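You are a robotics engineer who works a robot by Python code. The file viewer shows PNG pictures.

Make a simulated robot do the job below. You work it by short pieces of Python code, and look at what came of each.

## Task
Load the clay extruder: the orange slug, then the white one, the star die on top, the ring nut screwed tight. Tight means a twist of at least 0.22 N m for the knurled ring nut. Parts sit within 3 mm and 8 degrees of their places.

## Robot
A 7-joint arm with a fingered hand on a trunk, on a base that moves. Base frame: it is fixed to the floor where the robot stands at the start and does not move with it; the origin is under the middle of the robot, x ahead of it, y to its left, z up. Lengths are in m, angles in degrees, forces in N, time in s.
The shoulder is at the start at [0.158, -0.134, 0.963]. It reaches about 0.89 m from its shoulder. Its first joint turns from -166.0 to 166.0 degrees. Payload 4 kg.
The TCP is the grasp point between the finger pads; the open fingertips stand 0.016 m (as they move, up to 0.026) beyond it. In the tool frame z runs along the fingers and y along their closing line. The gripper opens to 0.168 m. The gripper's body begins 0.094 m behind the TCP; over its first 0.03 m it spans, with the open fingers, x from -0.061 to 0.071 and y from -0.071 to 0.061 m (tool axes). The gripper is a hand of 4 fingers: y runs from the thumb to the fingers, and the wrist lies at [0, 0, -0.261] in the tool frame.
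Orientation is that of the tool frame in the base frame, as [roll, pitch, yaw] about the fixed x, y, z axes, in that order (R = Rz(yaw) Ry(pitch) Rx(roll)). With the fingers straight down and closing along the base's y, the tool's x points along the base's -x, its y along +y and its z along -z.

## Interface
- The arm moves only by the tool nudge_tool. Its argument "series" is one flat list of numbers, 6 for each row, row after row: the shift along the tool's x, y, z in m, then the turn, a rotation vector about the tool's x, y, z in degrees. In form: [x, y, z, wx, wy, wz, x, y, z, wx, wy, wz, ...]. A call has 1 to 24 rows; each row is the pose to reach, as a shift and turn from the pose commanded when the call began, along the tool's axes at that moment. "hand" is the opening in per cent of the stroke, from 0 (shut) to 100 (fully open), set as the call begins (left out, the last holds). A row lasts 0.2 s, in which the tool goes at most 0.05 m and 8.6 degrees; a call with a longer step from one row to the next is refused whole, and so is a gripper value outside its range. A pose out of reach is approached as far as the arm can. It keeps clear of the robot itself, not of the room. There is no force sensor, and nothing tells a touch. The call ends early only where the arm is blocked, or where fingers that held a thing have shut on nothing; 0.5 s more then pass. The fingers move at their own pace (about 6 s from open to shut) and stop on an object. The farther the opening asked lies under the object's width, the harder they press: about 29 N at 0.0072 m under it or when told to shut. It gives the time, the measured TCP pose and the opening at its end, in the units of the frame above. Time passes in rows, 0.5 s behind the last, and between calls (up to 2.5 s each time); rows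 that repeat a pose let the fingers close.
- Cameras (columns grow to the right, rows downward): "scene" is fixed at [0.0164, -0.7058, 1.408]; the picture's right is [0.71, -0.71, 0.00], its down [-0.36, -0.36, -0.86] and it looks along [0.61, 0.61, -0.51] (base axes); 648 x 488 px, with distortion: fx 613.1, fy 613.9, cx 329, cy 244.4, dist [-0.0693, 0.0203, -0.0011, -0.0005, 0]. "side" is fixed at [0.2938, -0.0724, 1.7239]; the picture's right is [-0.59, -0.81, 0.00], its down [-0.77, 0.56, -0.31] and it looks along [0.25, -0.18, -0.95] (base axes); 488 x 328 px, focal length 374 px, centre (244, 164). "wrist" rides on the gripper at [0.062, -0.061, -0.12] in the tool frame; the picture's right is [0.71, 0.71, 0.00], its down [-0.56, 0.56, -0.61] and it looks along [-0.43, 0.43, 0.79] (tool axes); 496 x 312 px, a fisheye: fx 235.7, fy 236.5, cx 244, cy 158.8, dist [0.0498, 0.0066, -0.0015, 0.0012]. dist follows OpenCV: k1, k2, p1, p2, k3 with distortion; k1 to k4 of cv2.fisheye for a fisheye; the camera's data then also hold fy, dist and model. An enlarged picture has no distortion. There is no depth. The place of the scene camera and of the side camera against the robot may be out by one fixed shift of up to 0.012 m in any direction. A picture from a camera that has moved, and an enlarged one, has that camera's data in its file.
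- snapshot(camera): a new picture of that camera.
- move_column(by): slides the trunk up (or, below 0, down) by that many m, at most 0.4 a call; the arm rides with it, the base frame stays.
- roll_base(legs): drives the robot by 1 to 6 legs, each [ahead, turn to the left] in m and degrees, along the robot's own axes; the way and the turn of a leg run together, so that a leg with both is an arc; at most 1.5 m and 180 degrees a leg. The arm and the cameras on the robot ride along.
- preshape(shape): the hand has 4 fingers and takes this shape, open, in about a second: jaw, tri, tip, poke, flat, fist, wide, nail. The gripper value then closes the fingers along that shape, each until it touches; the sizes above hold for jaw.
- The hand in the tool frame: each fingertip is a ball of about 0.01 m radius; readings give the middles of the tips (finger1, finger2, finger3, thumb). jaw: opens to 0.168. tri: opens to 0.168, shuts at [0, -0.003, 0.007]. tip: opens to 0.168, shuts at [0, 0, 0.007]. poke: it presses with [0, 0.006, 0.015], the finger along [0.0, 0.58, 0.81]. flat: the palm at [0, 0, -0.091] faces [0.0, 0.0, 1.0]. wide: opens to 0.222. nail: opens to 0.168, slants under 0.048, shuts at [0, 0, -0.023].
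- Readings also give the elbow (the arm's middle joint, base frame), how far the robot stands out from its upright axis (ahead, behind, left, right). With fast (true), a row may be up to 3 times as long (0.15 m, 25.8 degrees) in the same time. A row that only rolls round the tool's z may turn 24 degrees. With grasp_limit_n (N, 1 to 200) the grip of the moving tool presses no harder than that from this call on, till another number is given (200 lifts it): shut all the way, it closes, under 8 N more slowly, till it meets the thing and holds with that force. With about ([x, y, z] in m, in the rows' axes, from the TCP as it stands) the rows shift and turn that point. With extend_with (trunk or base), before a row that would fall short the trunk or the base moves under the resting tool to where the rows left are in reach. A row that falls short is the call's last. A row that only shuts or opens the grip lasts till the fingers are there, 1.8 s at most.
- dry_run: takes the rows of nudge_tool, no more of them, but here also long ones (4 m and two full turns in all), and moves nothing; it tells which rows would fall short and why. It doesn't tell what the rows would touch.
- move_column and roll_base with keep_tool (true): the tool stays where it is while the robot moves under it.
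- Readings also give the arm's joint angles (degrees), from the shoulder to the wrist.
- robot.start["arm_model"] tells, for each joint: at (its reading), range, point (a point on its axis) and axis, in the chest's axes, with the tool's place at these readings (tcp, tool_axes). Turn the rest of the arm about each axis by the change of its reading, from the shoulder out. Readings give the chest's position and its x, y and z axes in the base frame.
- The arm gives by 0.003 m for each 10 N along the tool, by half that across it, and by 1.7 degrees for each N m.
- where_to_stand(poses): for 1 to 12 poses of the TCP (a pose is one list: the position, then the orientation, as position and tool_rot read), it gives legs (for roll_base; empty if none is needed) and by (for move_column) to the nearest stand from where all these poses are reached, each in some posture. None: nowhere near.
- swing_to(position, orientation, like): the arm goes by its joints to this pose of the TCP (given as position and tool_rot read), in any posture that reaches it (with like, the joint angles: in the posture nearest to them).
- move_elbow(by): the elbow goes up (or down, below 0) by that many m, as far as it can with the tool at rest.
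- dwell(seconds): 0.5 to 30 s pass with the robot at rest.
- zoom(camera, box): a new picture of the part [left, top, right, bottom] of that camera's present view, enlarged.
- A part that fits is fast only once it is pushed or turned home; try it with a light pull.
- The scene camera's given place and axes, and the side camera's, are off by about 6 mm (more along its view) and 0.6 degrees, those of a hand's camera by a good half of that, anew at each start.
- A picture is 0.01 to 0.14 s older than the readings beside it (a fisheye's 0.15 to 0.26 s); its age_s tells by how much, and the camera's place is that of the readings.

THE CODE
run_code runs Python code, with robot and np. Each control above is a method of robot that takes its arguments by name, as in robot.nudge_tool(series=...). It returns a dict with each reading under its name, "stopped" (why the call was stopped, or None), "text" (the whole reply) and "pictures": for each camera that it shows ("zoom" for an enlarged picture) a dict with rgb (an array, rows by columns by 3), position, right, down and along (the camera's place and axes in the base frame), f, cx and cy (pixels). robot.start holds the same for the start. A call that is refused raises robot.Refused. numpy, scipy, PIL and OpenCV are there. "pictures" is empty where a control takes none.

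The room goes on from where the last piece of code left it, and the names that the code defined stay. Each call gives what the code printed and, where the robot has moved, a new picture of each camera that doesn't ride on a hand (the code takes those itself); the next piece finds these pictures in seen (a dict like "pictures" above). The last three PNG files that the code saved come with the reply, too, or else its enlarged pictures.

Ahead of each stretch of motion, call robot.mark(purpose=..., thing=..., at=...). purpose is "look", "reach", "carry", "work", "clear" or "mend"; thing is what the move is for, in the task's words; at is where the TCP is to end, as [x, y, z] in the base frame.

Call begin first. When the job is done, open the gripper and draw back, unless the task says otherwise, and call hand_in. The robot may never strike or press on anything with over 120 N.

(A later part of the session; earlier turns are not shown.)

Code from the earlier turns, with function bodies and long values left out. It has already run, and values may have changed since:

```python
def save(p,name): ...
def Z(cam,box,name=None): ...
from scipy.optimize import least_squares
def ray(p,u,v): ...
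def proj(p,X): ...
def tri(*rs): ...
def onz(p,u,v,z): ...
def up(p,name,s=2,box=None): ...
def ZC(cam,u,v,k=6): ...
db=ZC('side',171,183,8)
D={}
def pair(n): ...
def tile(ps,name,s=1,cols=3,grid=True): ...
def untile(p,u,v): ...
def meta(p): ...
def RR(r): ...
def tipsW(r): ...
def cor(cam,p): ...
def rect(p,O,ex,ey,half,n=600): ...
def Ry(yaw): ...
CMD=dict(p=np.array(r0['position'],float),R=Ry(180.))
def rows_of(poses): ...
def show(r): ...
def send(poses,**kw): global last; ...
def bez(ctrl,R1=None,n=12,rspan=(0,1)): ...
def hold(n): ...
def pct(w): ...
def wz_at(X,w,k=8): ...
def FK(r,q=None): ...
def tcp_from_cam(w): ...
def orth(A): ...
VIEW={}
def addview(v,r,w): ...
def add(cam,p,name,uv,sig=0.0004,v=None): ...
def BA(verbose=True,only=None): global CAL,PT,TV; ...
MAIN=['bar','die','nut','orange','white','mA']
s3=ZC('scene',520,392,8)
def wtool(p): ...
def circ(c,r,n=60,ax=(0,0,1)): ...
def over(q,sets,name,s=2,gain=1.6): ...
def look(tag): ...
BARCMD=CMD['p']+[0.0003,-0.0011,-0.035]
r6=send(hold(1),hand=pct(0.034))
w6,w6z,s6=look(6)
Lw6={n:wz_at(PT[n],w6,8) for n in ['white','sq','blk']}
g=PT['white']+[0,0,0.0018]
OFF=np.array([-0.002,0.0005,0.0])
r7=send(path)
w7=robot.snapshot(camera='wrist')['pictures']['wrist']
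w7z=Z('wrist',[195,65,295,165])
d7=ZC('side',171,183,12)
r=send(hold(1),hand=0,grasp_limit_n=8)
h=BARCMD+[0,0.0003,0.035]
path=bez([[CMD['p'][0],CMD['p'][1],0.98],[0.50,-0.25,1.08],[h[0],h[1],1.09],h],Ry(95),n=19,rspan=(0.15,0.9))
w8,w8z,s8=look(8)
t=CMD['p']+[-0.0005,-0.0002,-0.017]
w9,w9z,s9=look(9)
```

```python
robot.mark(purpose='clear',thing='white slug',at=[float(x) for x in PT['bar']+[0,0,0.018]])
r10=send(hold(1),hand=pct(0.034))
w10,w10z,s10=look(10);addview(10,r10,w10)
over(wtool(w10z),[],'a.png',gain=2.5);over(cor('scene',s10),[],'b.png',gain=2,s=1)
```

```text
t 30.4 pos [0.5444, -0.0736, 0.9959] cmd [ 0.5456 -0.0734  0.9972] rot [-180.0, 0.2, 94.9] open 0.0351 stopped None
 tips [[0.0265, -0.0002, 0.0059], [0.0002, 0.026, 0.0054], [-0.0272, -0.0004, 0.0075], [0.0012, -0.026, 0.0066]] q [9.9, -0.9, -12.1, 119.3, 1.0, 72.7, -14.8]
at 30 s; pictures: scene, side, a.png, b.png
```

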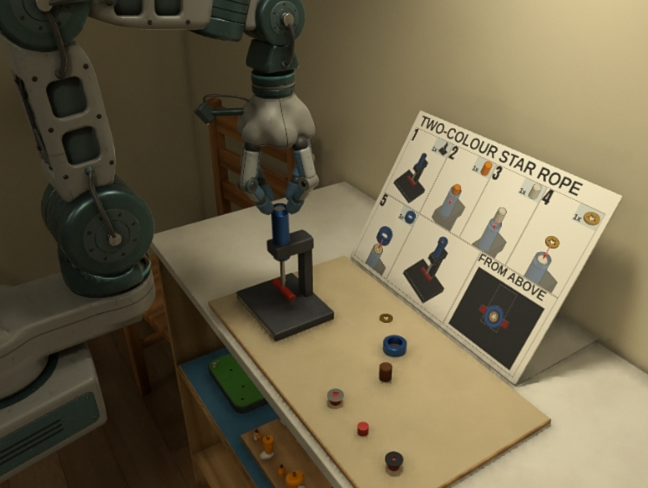

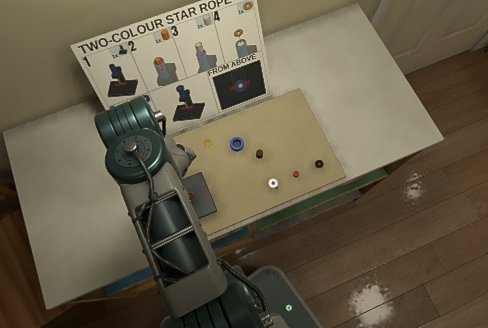

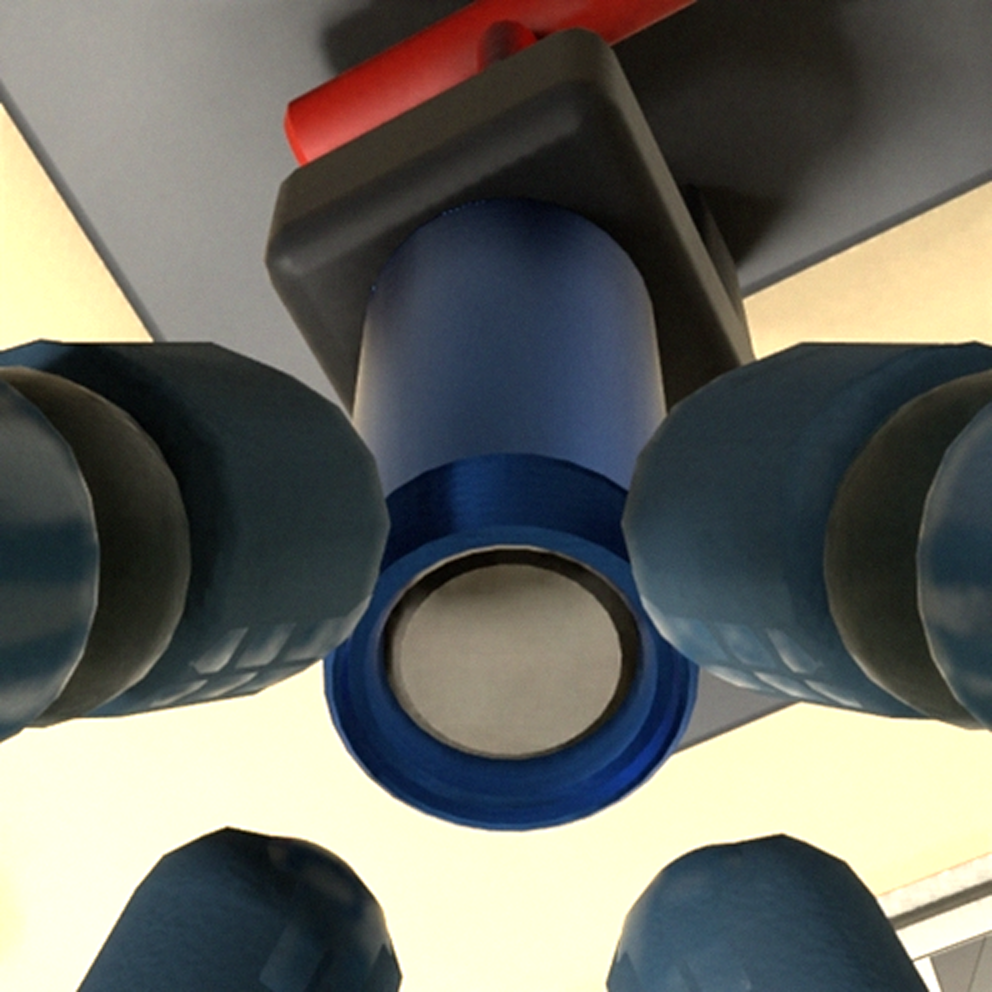

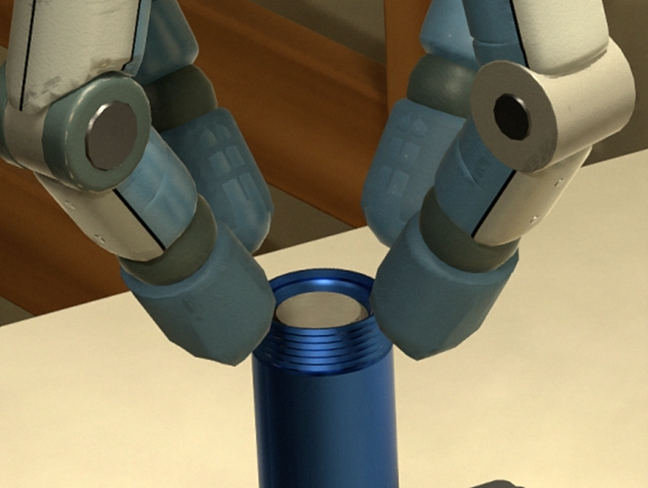

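```python
add('wrist',w10z,'bar',(511/2,679.5/2),0.0002,10)
robot.mark(purpose='reach',thing='star die',at=[float(x) for x in PT['die']])
r11=robot.preshape(shape='nail');show(r11)
s11=Z('scene',[170,80,390,245]);over(s11,[],'a.png',s=2,gain=1.8)
dd=cor('side',db)
print('bracket back',onz(dd,545/2,90/2,0.921),onz(dd,325/2,178/2,0.921),'base corner',onz(dd,966/2,152/2,0.804))
BA(only=MAIN)
```

```text
t 31.3 pos [0.5443, -0.0736, 0.9959] cmd [ 0.5456 -0.0734  0.9972] rot [-180.0, 0.2, 94.9] open 0.1679 stopped None
 tips [[0.1202, 0.0004, -0.0087], [0.0008, 0.0923, 0.0073], [-0.1194, -0.0001, -0.0081], [-0.0007, -0.0922, 0.007]] q [9.9, -0.9, -12.1, 119.3, 1.0, 72.7, -14.8]
bracket back [ 0.587  -0.0983  0.921 ] [ 0.594  -0.0668  0.921 ] base corner [ 0.5819 -0.1502  0.804 ]
cost 28.087738014932544 77
scene [-2.8831  8.0154  2.9723] [0.1619 0.281  0.3173]
side [ 1.4703 -1.4714  9.2768] [ 0.165   0.0909 -0.1855]
wrist [-0.8516  1.7178  3.5149] [-0.2463 -0.2176 -0.1529]
view 0 [ 0.3865 -0.0285  1.0821] [ 0.7331 -0.105   0.3632] vs cmd [-229.6592  437.3003  219.4439]
view 1 [ 0.445  -0.0286  1.0824] [-0.6994 -0.2372  0.1553] vs cmd [-171.1342  437.1949  219.7604]
view 2 [ 0.614  -0.4653  0.8629] [-0.1509  0.4393 -0.3268] vs cmd [-2.147   0.4748  0.3063]
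view 3 [ 0.6155 -0.4666  0.8167] [-0.1153 -0.0745 -0.1031] vs cmd [-1.896   0.2932  0.5161]
view 4 [ 0.5438 -0.0712  1.0135] [0. 0. 0.] vs cmd [-2.0015  1.186  -0.6509]
view 6 [ 0.5444 -0.0727  0.9968] [ 0.0448 -0.1603  0.0244] vs cmd [-1.715   0.7322 -0.3801]
view 7 [ 0.4788 -0.3328  0.8464] [ 0.2671 -0.0458  0.0966] vs cmd [-1.9882  0.7352 -0.0837]
view 10 [ 0.5441 -0.0729  0.9962] [-0.0761  0.1988 -0.1151] vs cmd [-1.4534  0.4306 -0.93  ]
bar [ 0.5445 -0.072   0.9796] [0.4 0.4 0.6]
die [ 0.6422 -0.2102  0.7923] [0.6 0.5 0.8]
mA [0.4683 0.0346 0.79  ] [0.6 0.7 0.8]
nut [ 0.5914 -0.2695  0.8061] [0.5 0.4 0.7]
orange [ 0.6156 -0.4664  0.8147] [0.6 0.5 0.7]
white [ 0.4786 -0.333   0.8147] [0.4 0.4 0.7]
out scene None t2_2 2.25
at 31 s; pictures: scene, side, a.png
```

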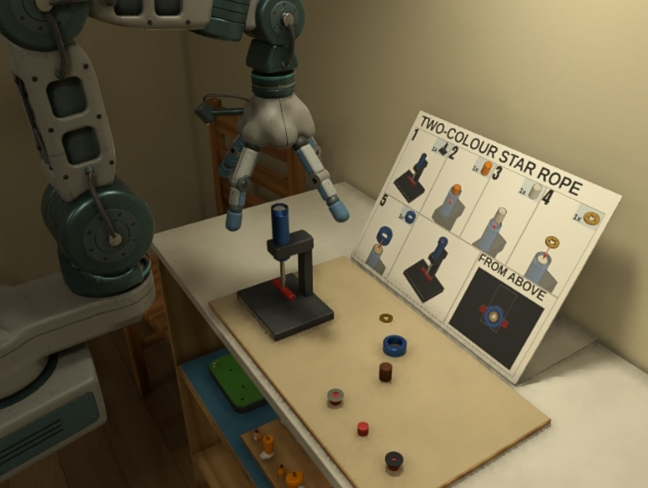

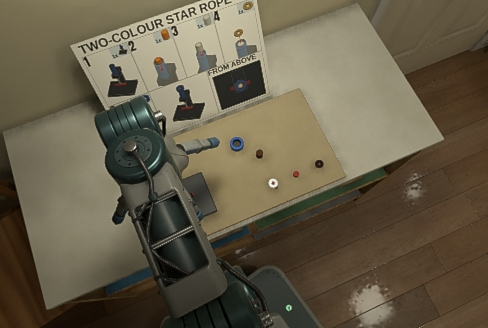

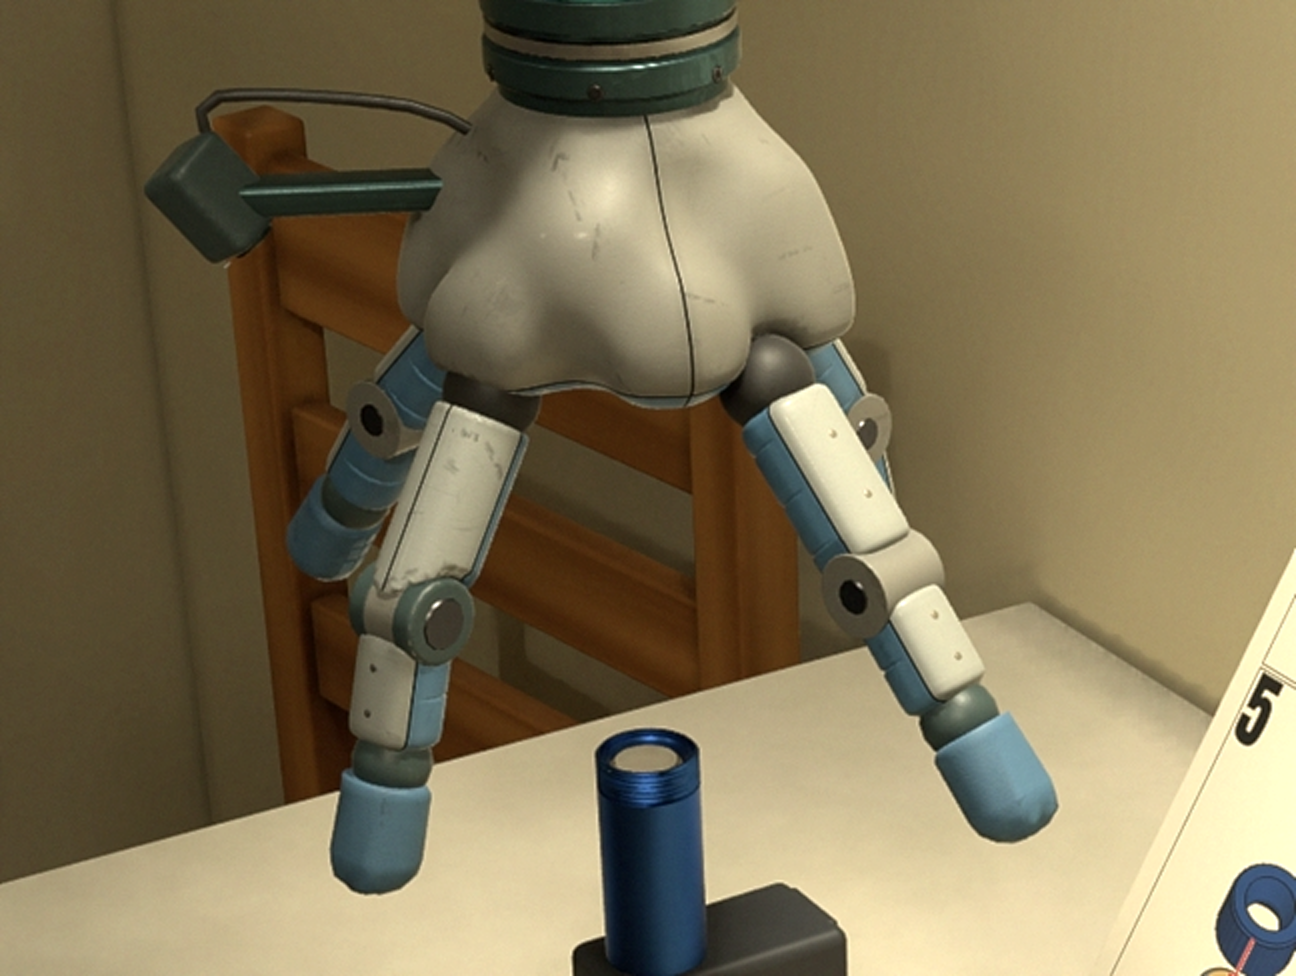

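```python
OFF=np.array([-0.0019,0.0005,0.0003])
h=np.array([PT['die'][0],PT['die'][1],0.835])-OFF
path=bez([CMD['p']+[0,0,0.08],[0.60,-0.15,1.07],[h[0],h[1]-0.015,1.06],[h[0],h[1],0.98],h],Ry(58),n=24,rspan=(0.1,0.65))
print(np.array([p for p,_ in path])[::2])
print(robot.dry_run(series=rows_of(path))['text'])
r12=send(path,hand=pct(0.033))
w12=robot.snapshot(camera='wrist')['pictures']['wrist'];up(w12,'a.png',2);addview(12,r12,w12)
s12=Z('scene',[300,200,480,350]);over(s12,[],'b.png',s=2,gain=1.6)
w12z=Z('wrist',[180,70,310,200]);over(wtool(w12z),[circ([0,0,0.835-PT['die'][2]],0.01135)],'c.png')
```

```text
[[ 0.5456 -0.0734  0.9991]
 [ 0.5466 -0.0748  1.0133]
 [ 0.5535 -0.0848  1.0363]
 [ 0.5708 -0.1101  1.0534]
 [ 0.5942 -0.1447  1.055 ]
 [ 0.6179 -0.1794  1.0373]
 [ 0.6341 -0.2017  0.9995]
 [ 0.6411 -0.2097  0.9548]
 [ 0.6434 -0.2112  0.9128]
 [ 0.644  -0.211   0.8773]
 [ 0.6441 -0.2107  0.851 ]
 [ 0.6441 -0.2107  0.8366]]
every row is in reach
fingertips at the last pose, as now bent (base frame): [[0.706, -0.109, 0.843], [0.72, -0.259, 0.826], [0.579, -0.312, 0.843], [0.564, -0.161, 0.827]]
t 36.4 pos [0.6429, -0.2091, 0.8341] cmd [ 0.6441 -0.2107  0.8347] rot [-179.8, 0.1, 58.0] open 0.0328 stopped None
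 tips [[0.1241, 0.0, -0.0131], [-0.0001, 0.0261, -0.0227], [-0.1239, 0.0001, -0.0116], [0.0, -0.0261, -0.0231]] q [14.8, 9.9, 29.3, 101.6, 0.1, 49.4, 7.2]
at 36 s; pictures: scene, side, a.png, b.png, c.png
```

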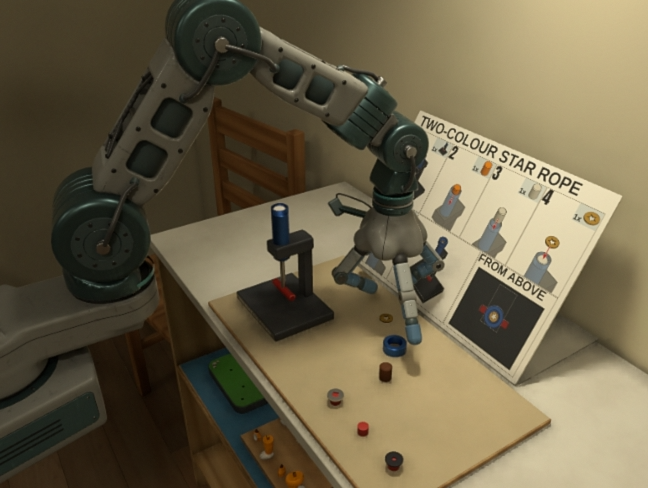

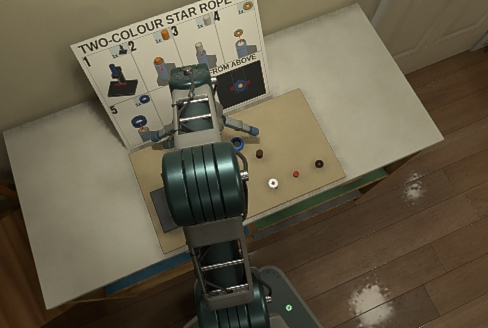

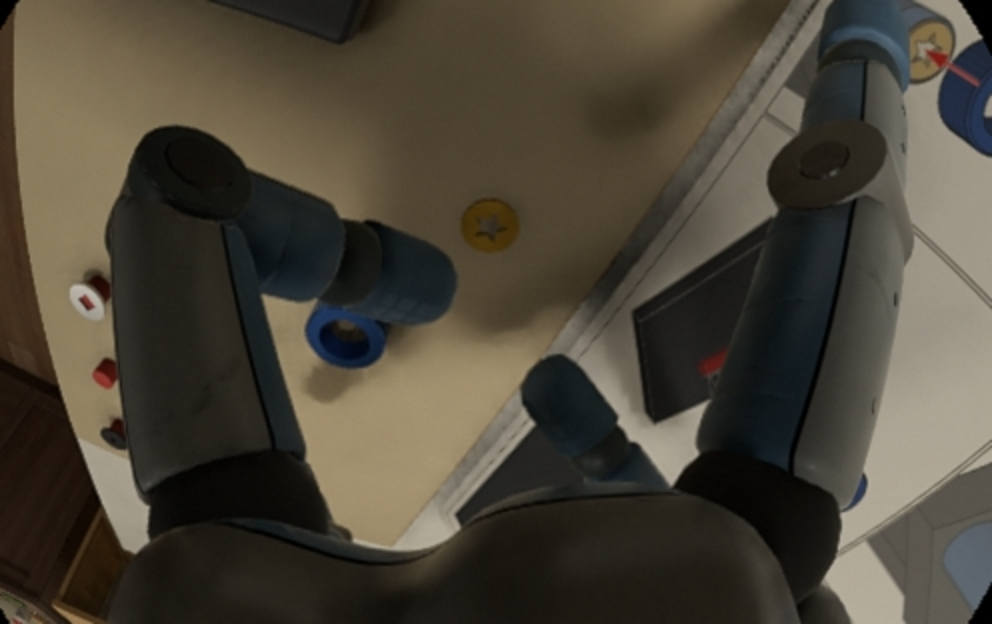

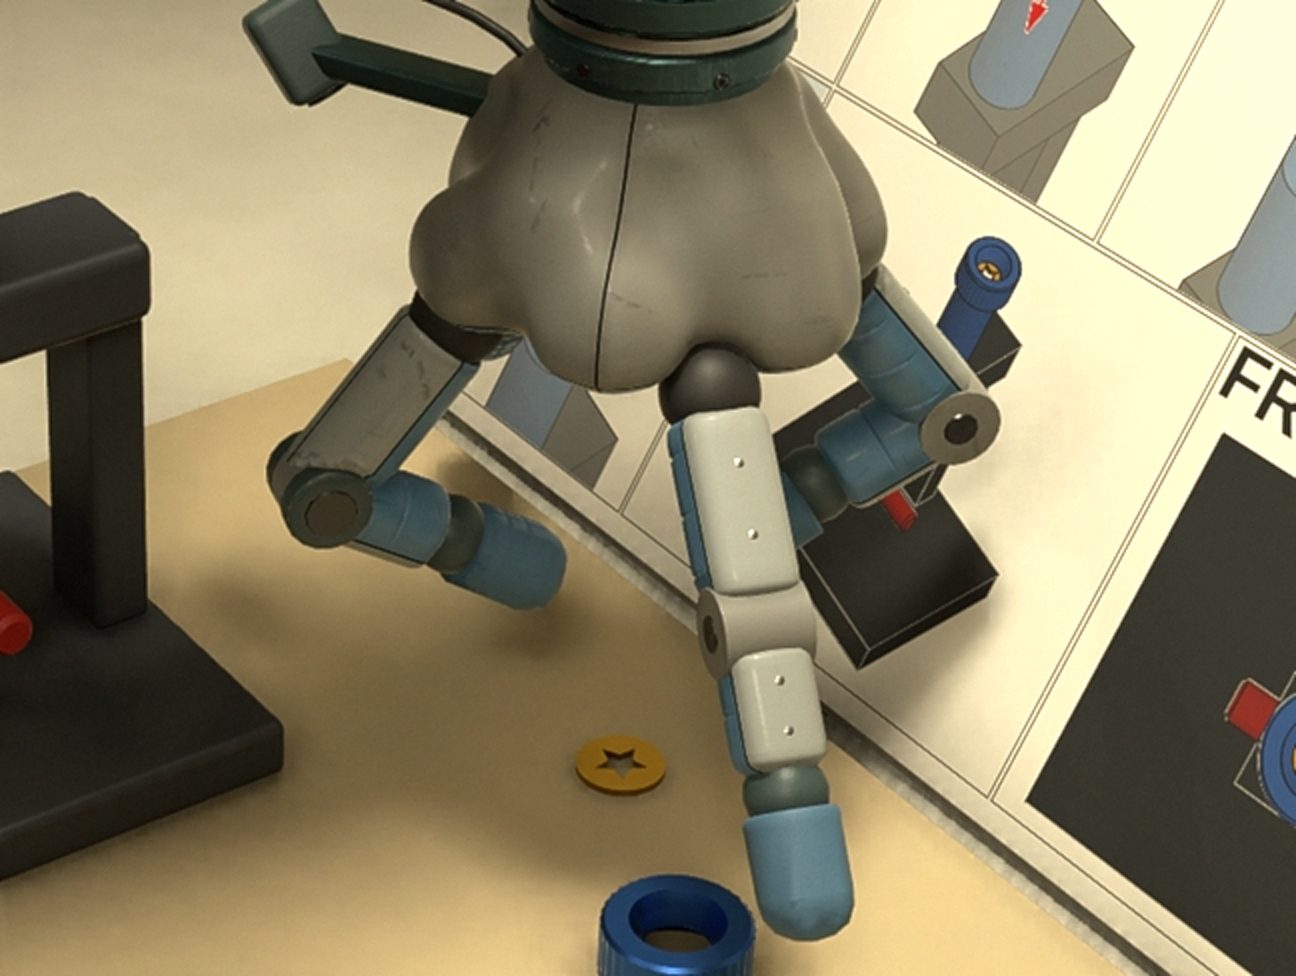

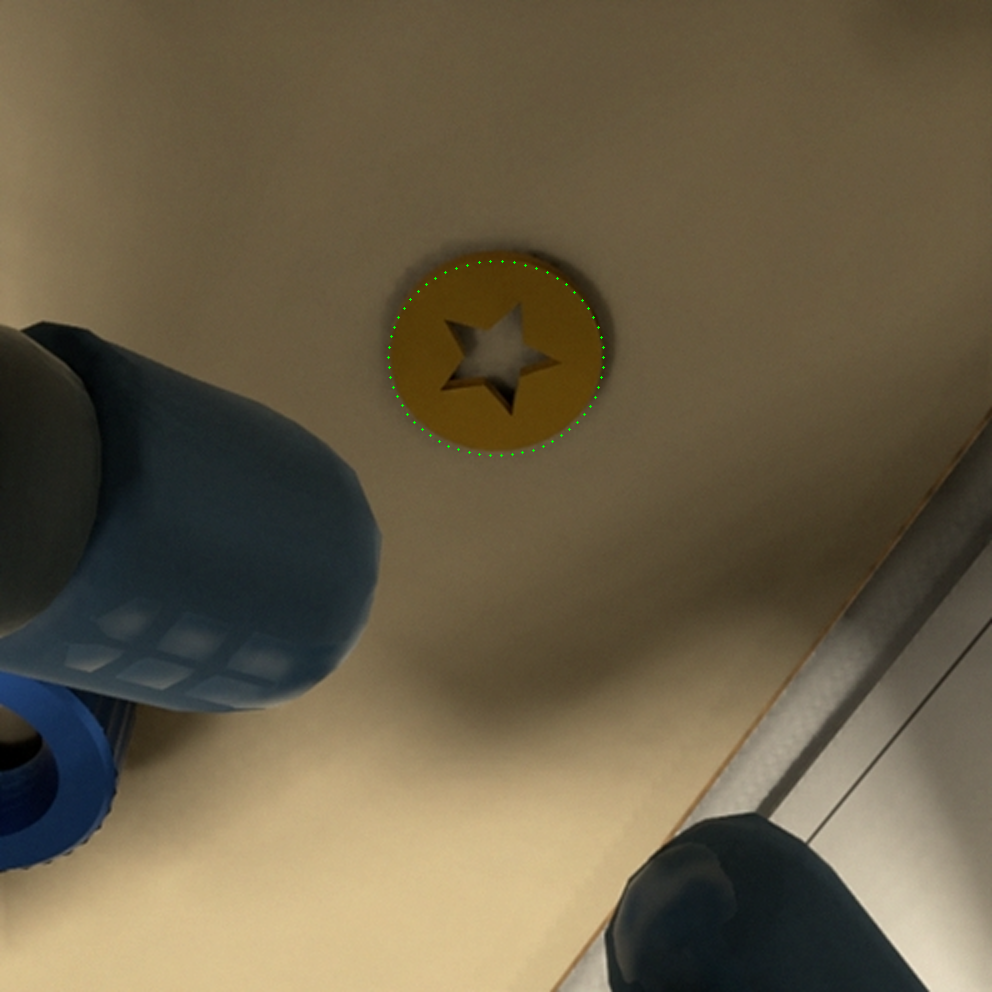

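```python
def totool(q,v):
    p,R=TV[v] if v in TV else (VIEW[v]['p'],VIEW[v]['R'])
    q=dict(q);q['position']=R.T@(np.array(q['position'])-p)
    for k in('right','down','along'): q[k]=R.T@np.array(q[k])
    return q
add('wrist',w12z,'die',(496.5/2,357/2),0.0002,12)
BA(False)
X,e=tri(ray(totool(cor('scene',s6),6),838/2,714/2),ray(wtool(w6z),215/2,842/2));print('nail corner',X,e,r6['fingertips'][2])
q=totool(cor('scene',s12),12)
for uv in((960,428),(330,513)):
    o,d=ray(q,uv[0]/2,uv[1]/2);print('knuckle',o+d*(-0.012-o[0])/d[0])
ex=PT['fBR']-PT['fBL'];ex/=np.linalg.norm(ex);ey=PT['fTL']-PT['fBL'];ey-=ex*(ex@ey);ey/=np.linalg.norm(ey);nb=np.cross(ex,ey);print(nb,(PT['die']-PT['fBL'])@nb)
a=ZC('scene',366,283,12);over(a,[],'a.png',gain=2.2)
b=Z('wrist',[170,100,240,170]);over(b,[],'b.png',gain=3)
c=ZC('scene',413,330,12);over(c,[],'c.png',gain=2,s=1)
tha=a;thb=b
print(TV[12][0],PT['die'])
```

```text
nail corner [-0.027  -0.0033  0.0193] [np.float64(0.0006717086448388387), np.float64(0.0006717086448387985)] [-0.0266, -0.0009, 0.006]
knuckle [-0.012   0.0762 -0.0531]
knuckle [-0.012  -0.0795 -0.0523]
[-0.8446  0.1897  0.5006] 0.05902069111760965
[ 0.6425 -0.2102  0.8345] [ 0.6424 -0.2097  0.7918]
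at 36 s; pictures: a.png, b.png, c.png
```

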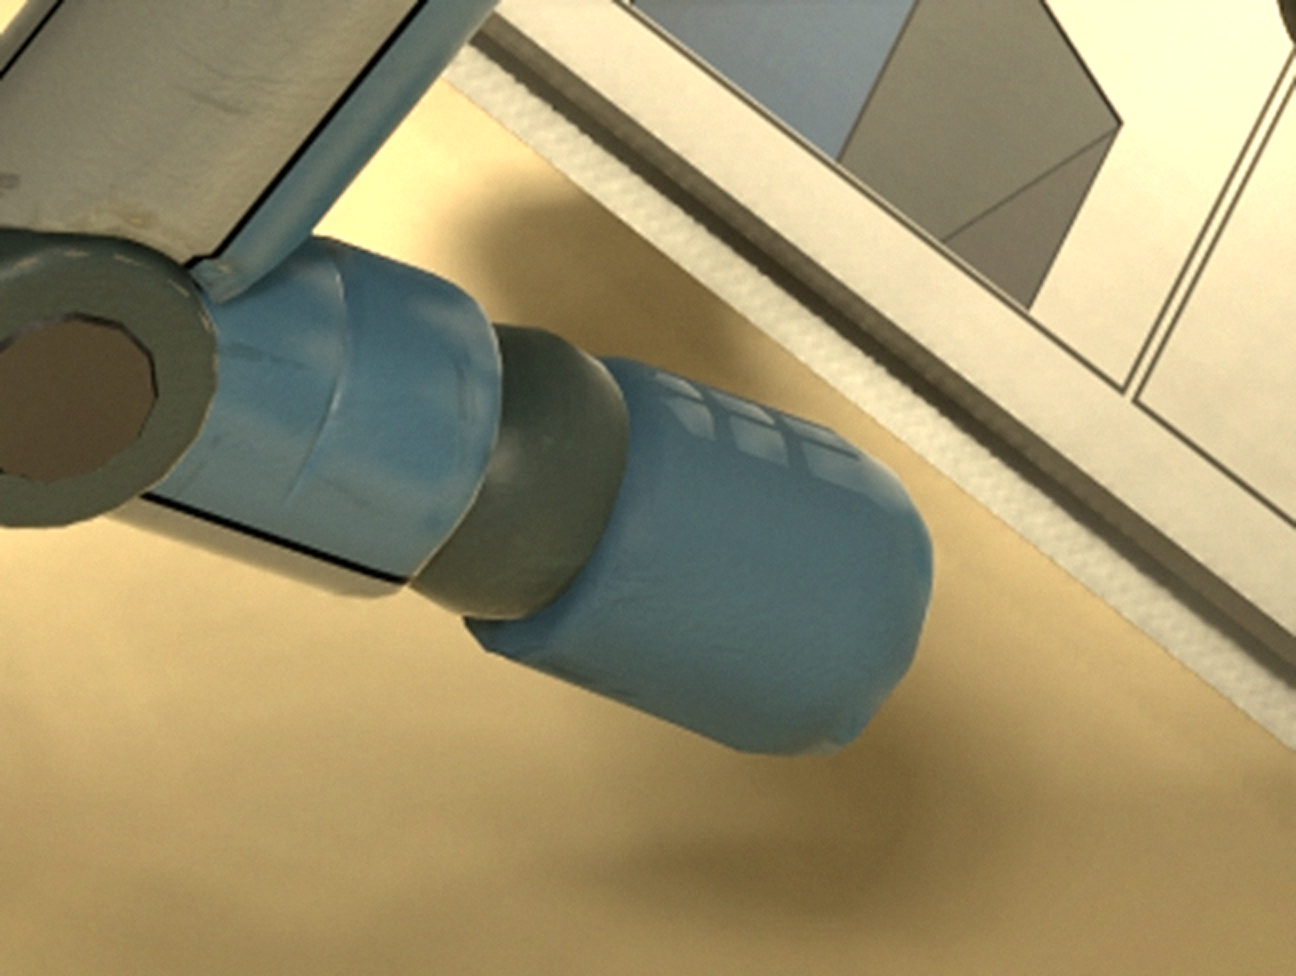

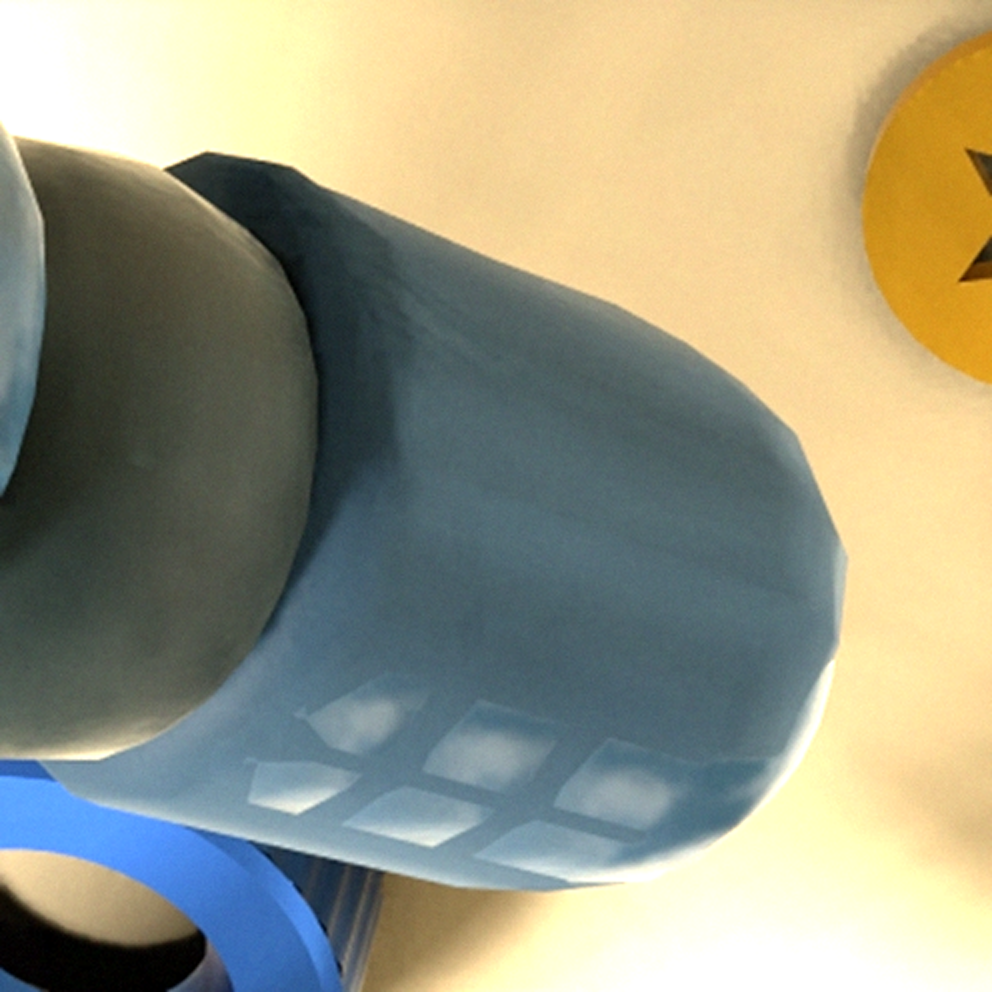

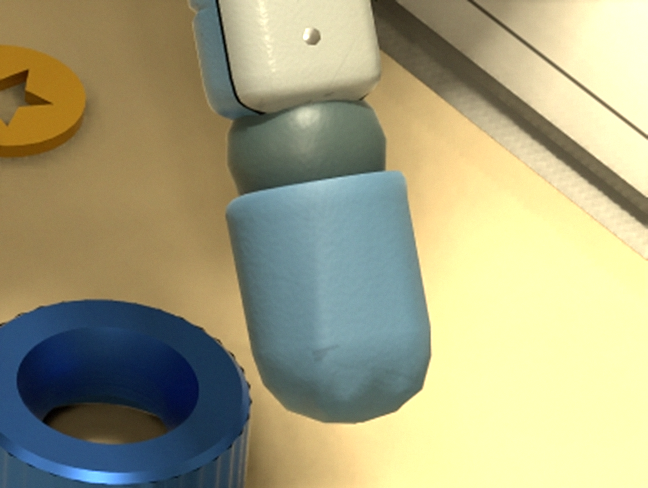

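```python
def ball(q,c,r=0.0093):
    return circ(c,r,ax=np.array(c)-q['position'])
ims=[]
for nm,q,tips in (('a.png',totool(cor('scene',s6),6),[[-0.0268,0,0.007],[0,-0.0268,0.007],[0.0268,0,0.007],[0,0.0268,0.007]]),('b.png',totool(cor('scene',s3),3),[[0.0163,0,0.007],[0,-0.016,0.007]]),('c.png',totool(cor('scene',tha),12),[[0,-0.0261,-0.023]])):
    over(q,[np.vstack([ball(q,c),[c]]) for c in tips],nm,gain=2.4)
```

```text
at 36 s; pictures: a.png, b.png, c.png
```

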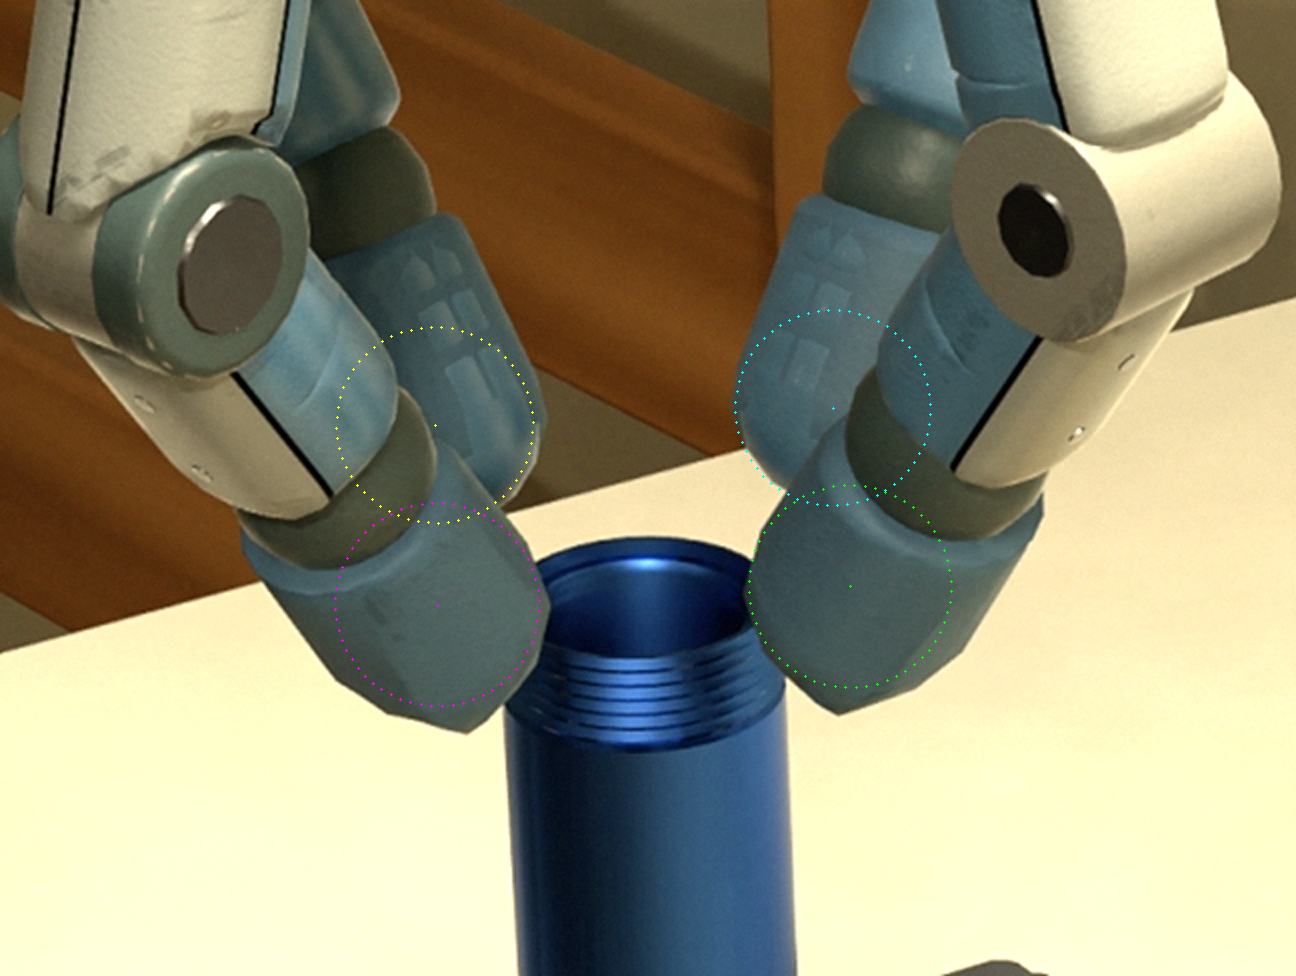

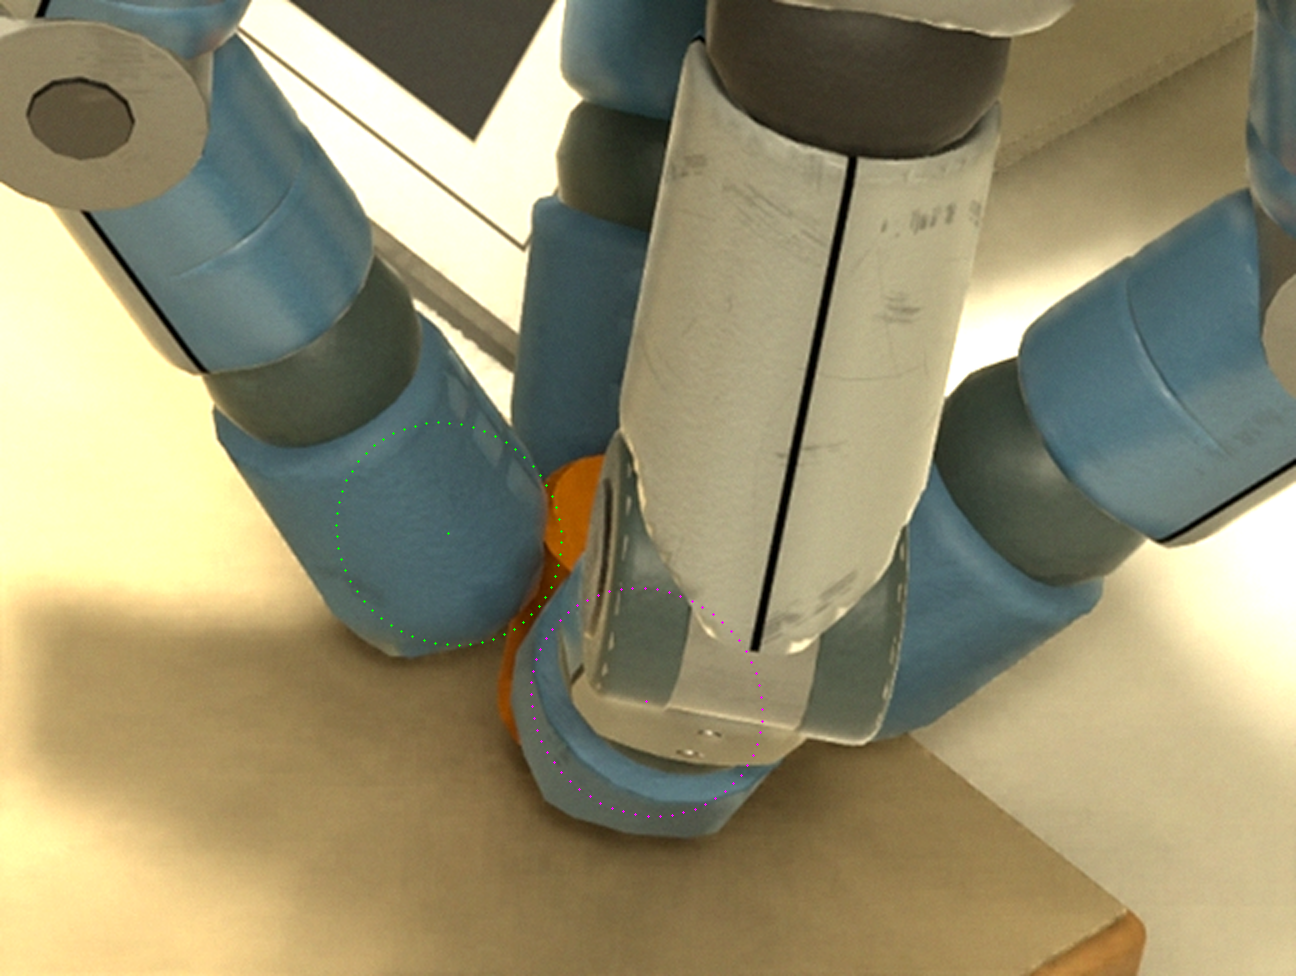

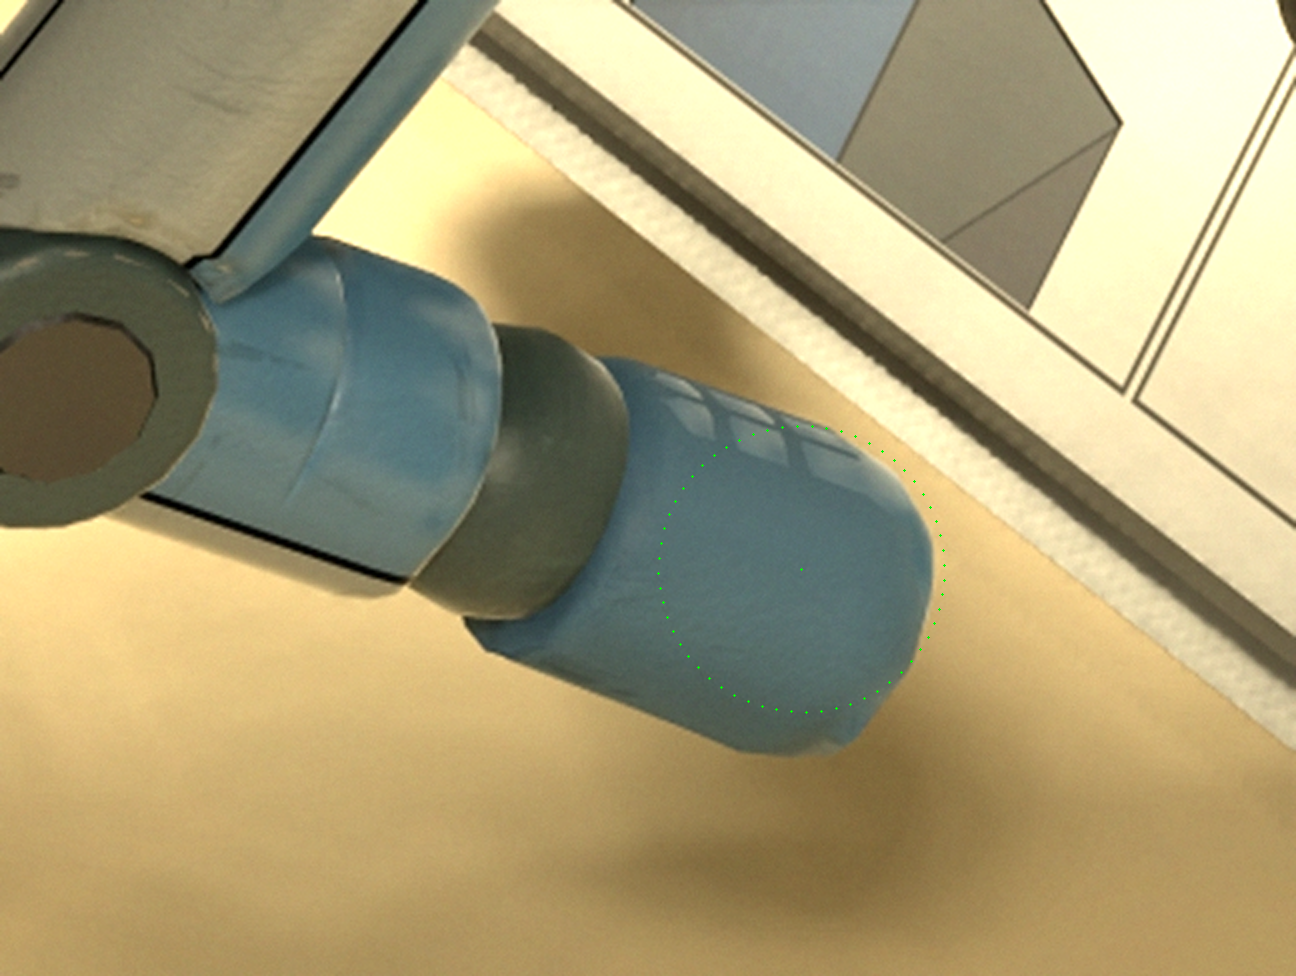

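```python
def knuck(q,uv,axis,val):
    o,d=ray(q,uv[0]/2,uv[1]/2);return o+d*(val-o[axis])/d[axis]
q6=totool(cor('scene',s6),6);q3=totool(cor('scene',s3),3);q12=totool(cor('scene',tha),12);qw=wtool(w6z)
print(knuck(q6,(228,266),0,-0.0125),knuck(q6,(1036,229),1,-0.0125),knuck(q3,(80,118),1,-0.0125))
def slant(r,z,r0=0.042,z0=-0.1146,L1=0.071,L2=0.06):
    dx,dz=r-r0,z-z0;D=np.hypot(dx,dz);a=np.arctan2(dx,dz);b=np.arccos((L2**2+D**2-L1**2)/(2*L2*D));return b-a
for rr,z in((0.0268,0.007),(0.016,0.007),(0.011,0.007),(0.026,-0.023),(0.013,-0.023)):
    s=slant(rr,z);print(rr,z,np.degrees(s),rr+0.06*np.sin(s),z-0.06*np.cos(s))
E=[np.array(v,float) for v in([1,0,0],[0,1,0],[-1,0,0],[0,-1,0])]
ob=[(q6,3,0.0268,0.007,2,(467,732)),(q6,2,0.0268,0.007,3,(838,714)),(q3,0,0.0165,0.007,3,(398,657)),(q12,3,0.0261,-0.023,2,(842,750)),(q3,3,0.016,0.007,2,(715,834)),
(qw,3,0.0268,0.007,0,(190,317)),(qw,0,0.0268,0.007,3,(825,324)),(qw,2,0.0268,0.007,3,(215,842)),(qw,1,0.0268,0.007,0,(795,841))]
def f(x):
    out=[]
    for q,i,rr,z,j,uv in ob:
        s=slant(rr,z);ez=np.array([0,0,1.]);ax=-E[i]*np.sin(s)+ez*np.cos(s);do=E[i]*np.cos(s)+ez*np.sin(s)
        X=E[i]*rr+ez*z+ax*x[0]+do*x[1]+E[j]*x[2];o,d=ray(q,uv[0]/2,uv[1]/2);e=X-o;out+=list((e-d*(e@d))*1000)
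    return np.array(out)
s=least_squares(f,[0.007,0.01,0.005],x_scale=0.001);print(s.x,np.linalg.norm(s.fun.reshape(-1,3),axis=1))
for sl in (33,36,40,62,68):
    t=np.radians(sl);print(sl,'inward',s.x[0]*np.sin(t)-s.x[1]*np.cos(t),'down',s.x[0]*np.cos(t)+s.x[1]*np.sin(t))
```

```text
[-0.0125 -0.0613 -0.0433] [-0.0624 -0.0125 -0.044 ] [ 0.0532 -0.0125 -0.0429]
0.0268 0.007 29.72219276314678 0.0565477050518277 -0.045106372394837314
0.016 0.007 32.0731533237611 0.04786009547795869 -0.04384224932214699
0.011 0.007 32.48735595623878 0.04322680852861638 -0.04361059979944812
0.026 -0.023 59.686061462696905 0.077796367215473 -0.0532842590016641
0.013 -0.023 65.0594240391389 0.06740473695936164 -0.04830068371373922
[0.0085 0.0084 0.0047] [1.4235 1.2647 0.7257 1.2137 2.6738 2.7905 3.7783 3.4658 2.5409]
33 inward -0.002465507143562466 down 0.011683618755062011
36 inward -0.001850654891785701 down 0.01179664143559954
40 inward -0.0010232546809116417 down 0.01189700056932783
62 inward 0.0035079496358918997 down 0.011414024795865839
68 inward 0.004681823192354407 down 0.010984816989104857
at 36 s; pictures: none, as the robot has not moved
```

```python
OFF=TV[12][0]-CMD['p'];print(OFF,PT['mA'])
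g=np.array([PT['die'][0]-0.0005,PT['die'][1]+0.0003,0.7835])
robot.mark(purpose='reach',thing='star die',at=[float(x) for x in g])
path=bez([g-OFF],Ry(54),n=11,rspan=(0,0.6))
r13=send(path,grasp_limit_n=5)
w13=robot.snapshot(camera='wrist')['pictures']['wrist'];up(w13,'a.png',2);addview(13,r13,w13);print(VIEW[13]['p'])
s13=Z('scene',[320,250,480,370]);over(s13,[],'b.png',s=2,gain=1.6)
w13z=Z('wrist',[180,100,310,230]);over(wtool(w13z),[circ([0,0,0.7835-PT['die'][2]],0.01135)],'c.png')
```

```text
[-0.0015  0.0005 -0.0002] [0.4682 0.0349 0.7896]
t 38.8 pos [0.6431, -0.209, 0.7848] cmd [ 0.6434 -0.2099  0.7837] rot [179.9, 0.1, 53.8] open 0.0328 stopped None
 tips [[0.1241, -0.0008, -0.0136], [-0.0001, 0.0261, -0.0227], [-0.1241, 0.0, -0.0133], [0.0, -0.0261, -0.0231]] q [14.2, 10.7, 35.7, 102.7, 0.2, 41.6, 11.2]
[ 0.6425 -0.2094  0.7853]
at 39 s; pictures: scene, side, a.png, b.png, c.png
```

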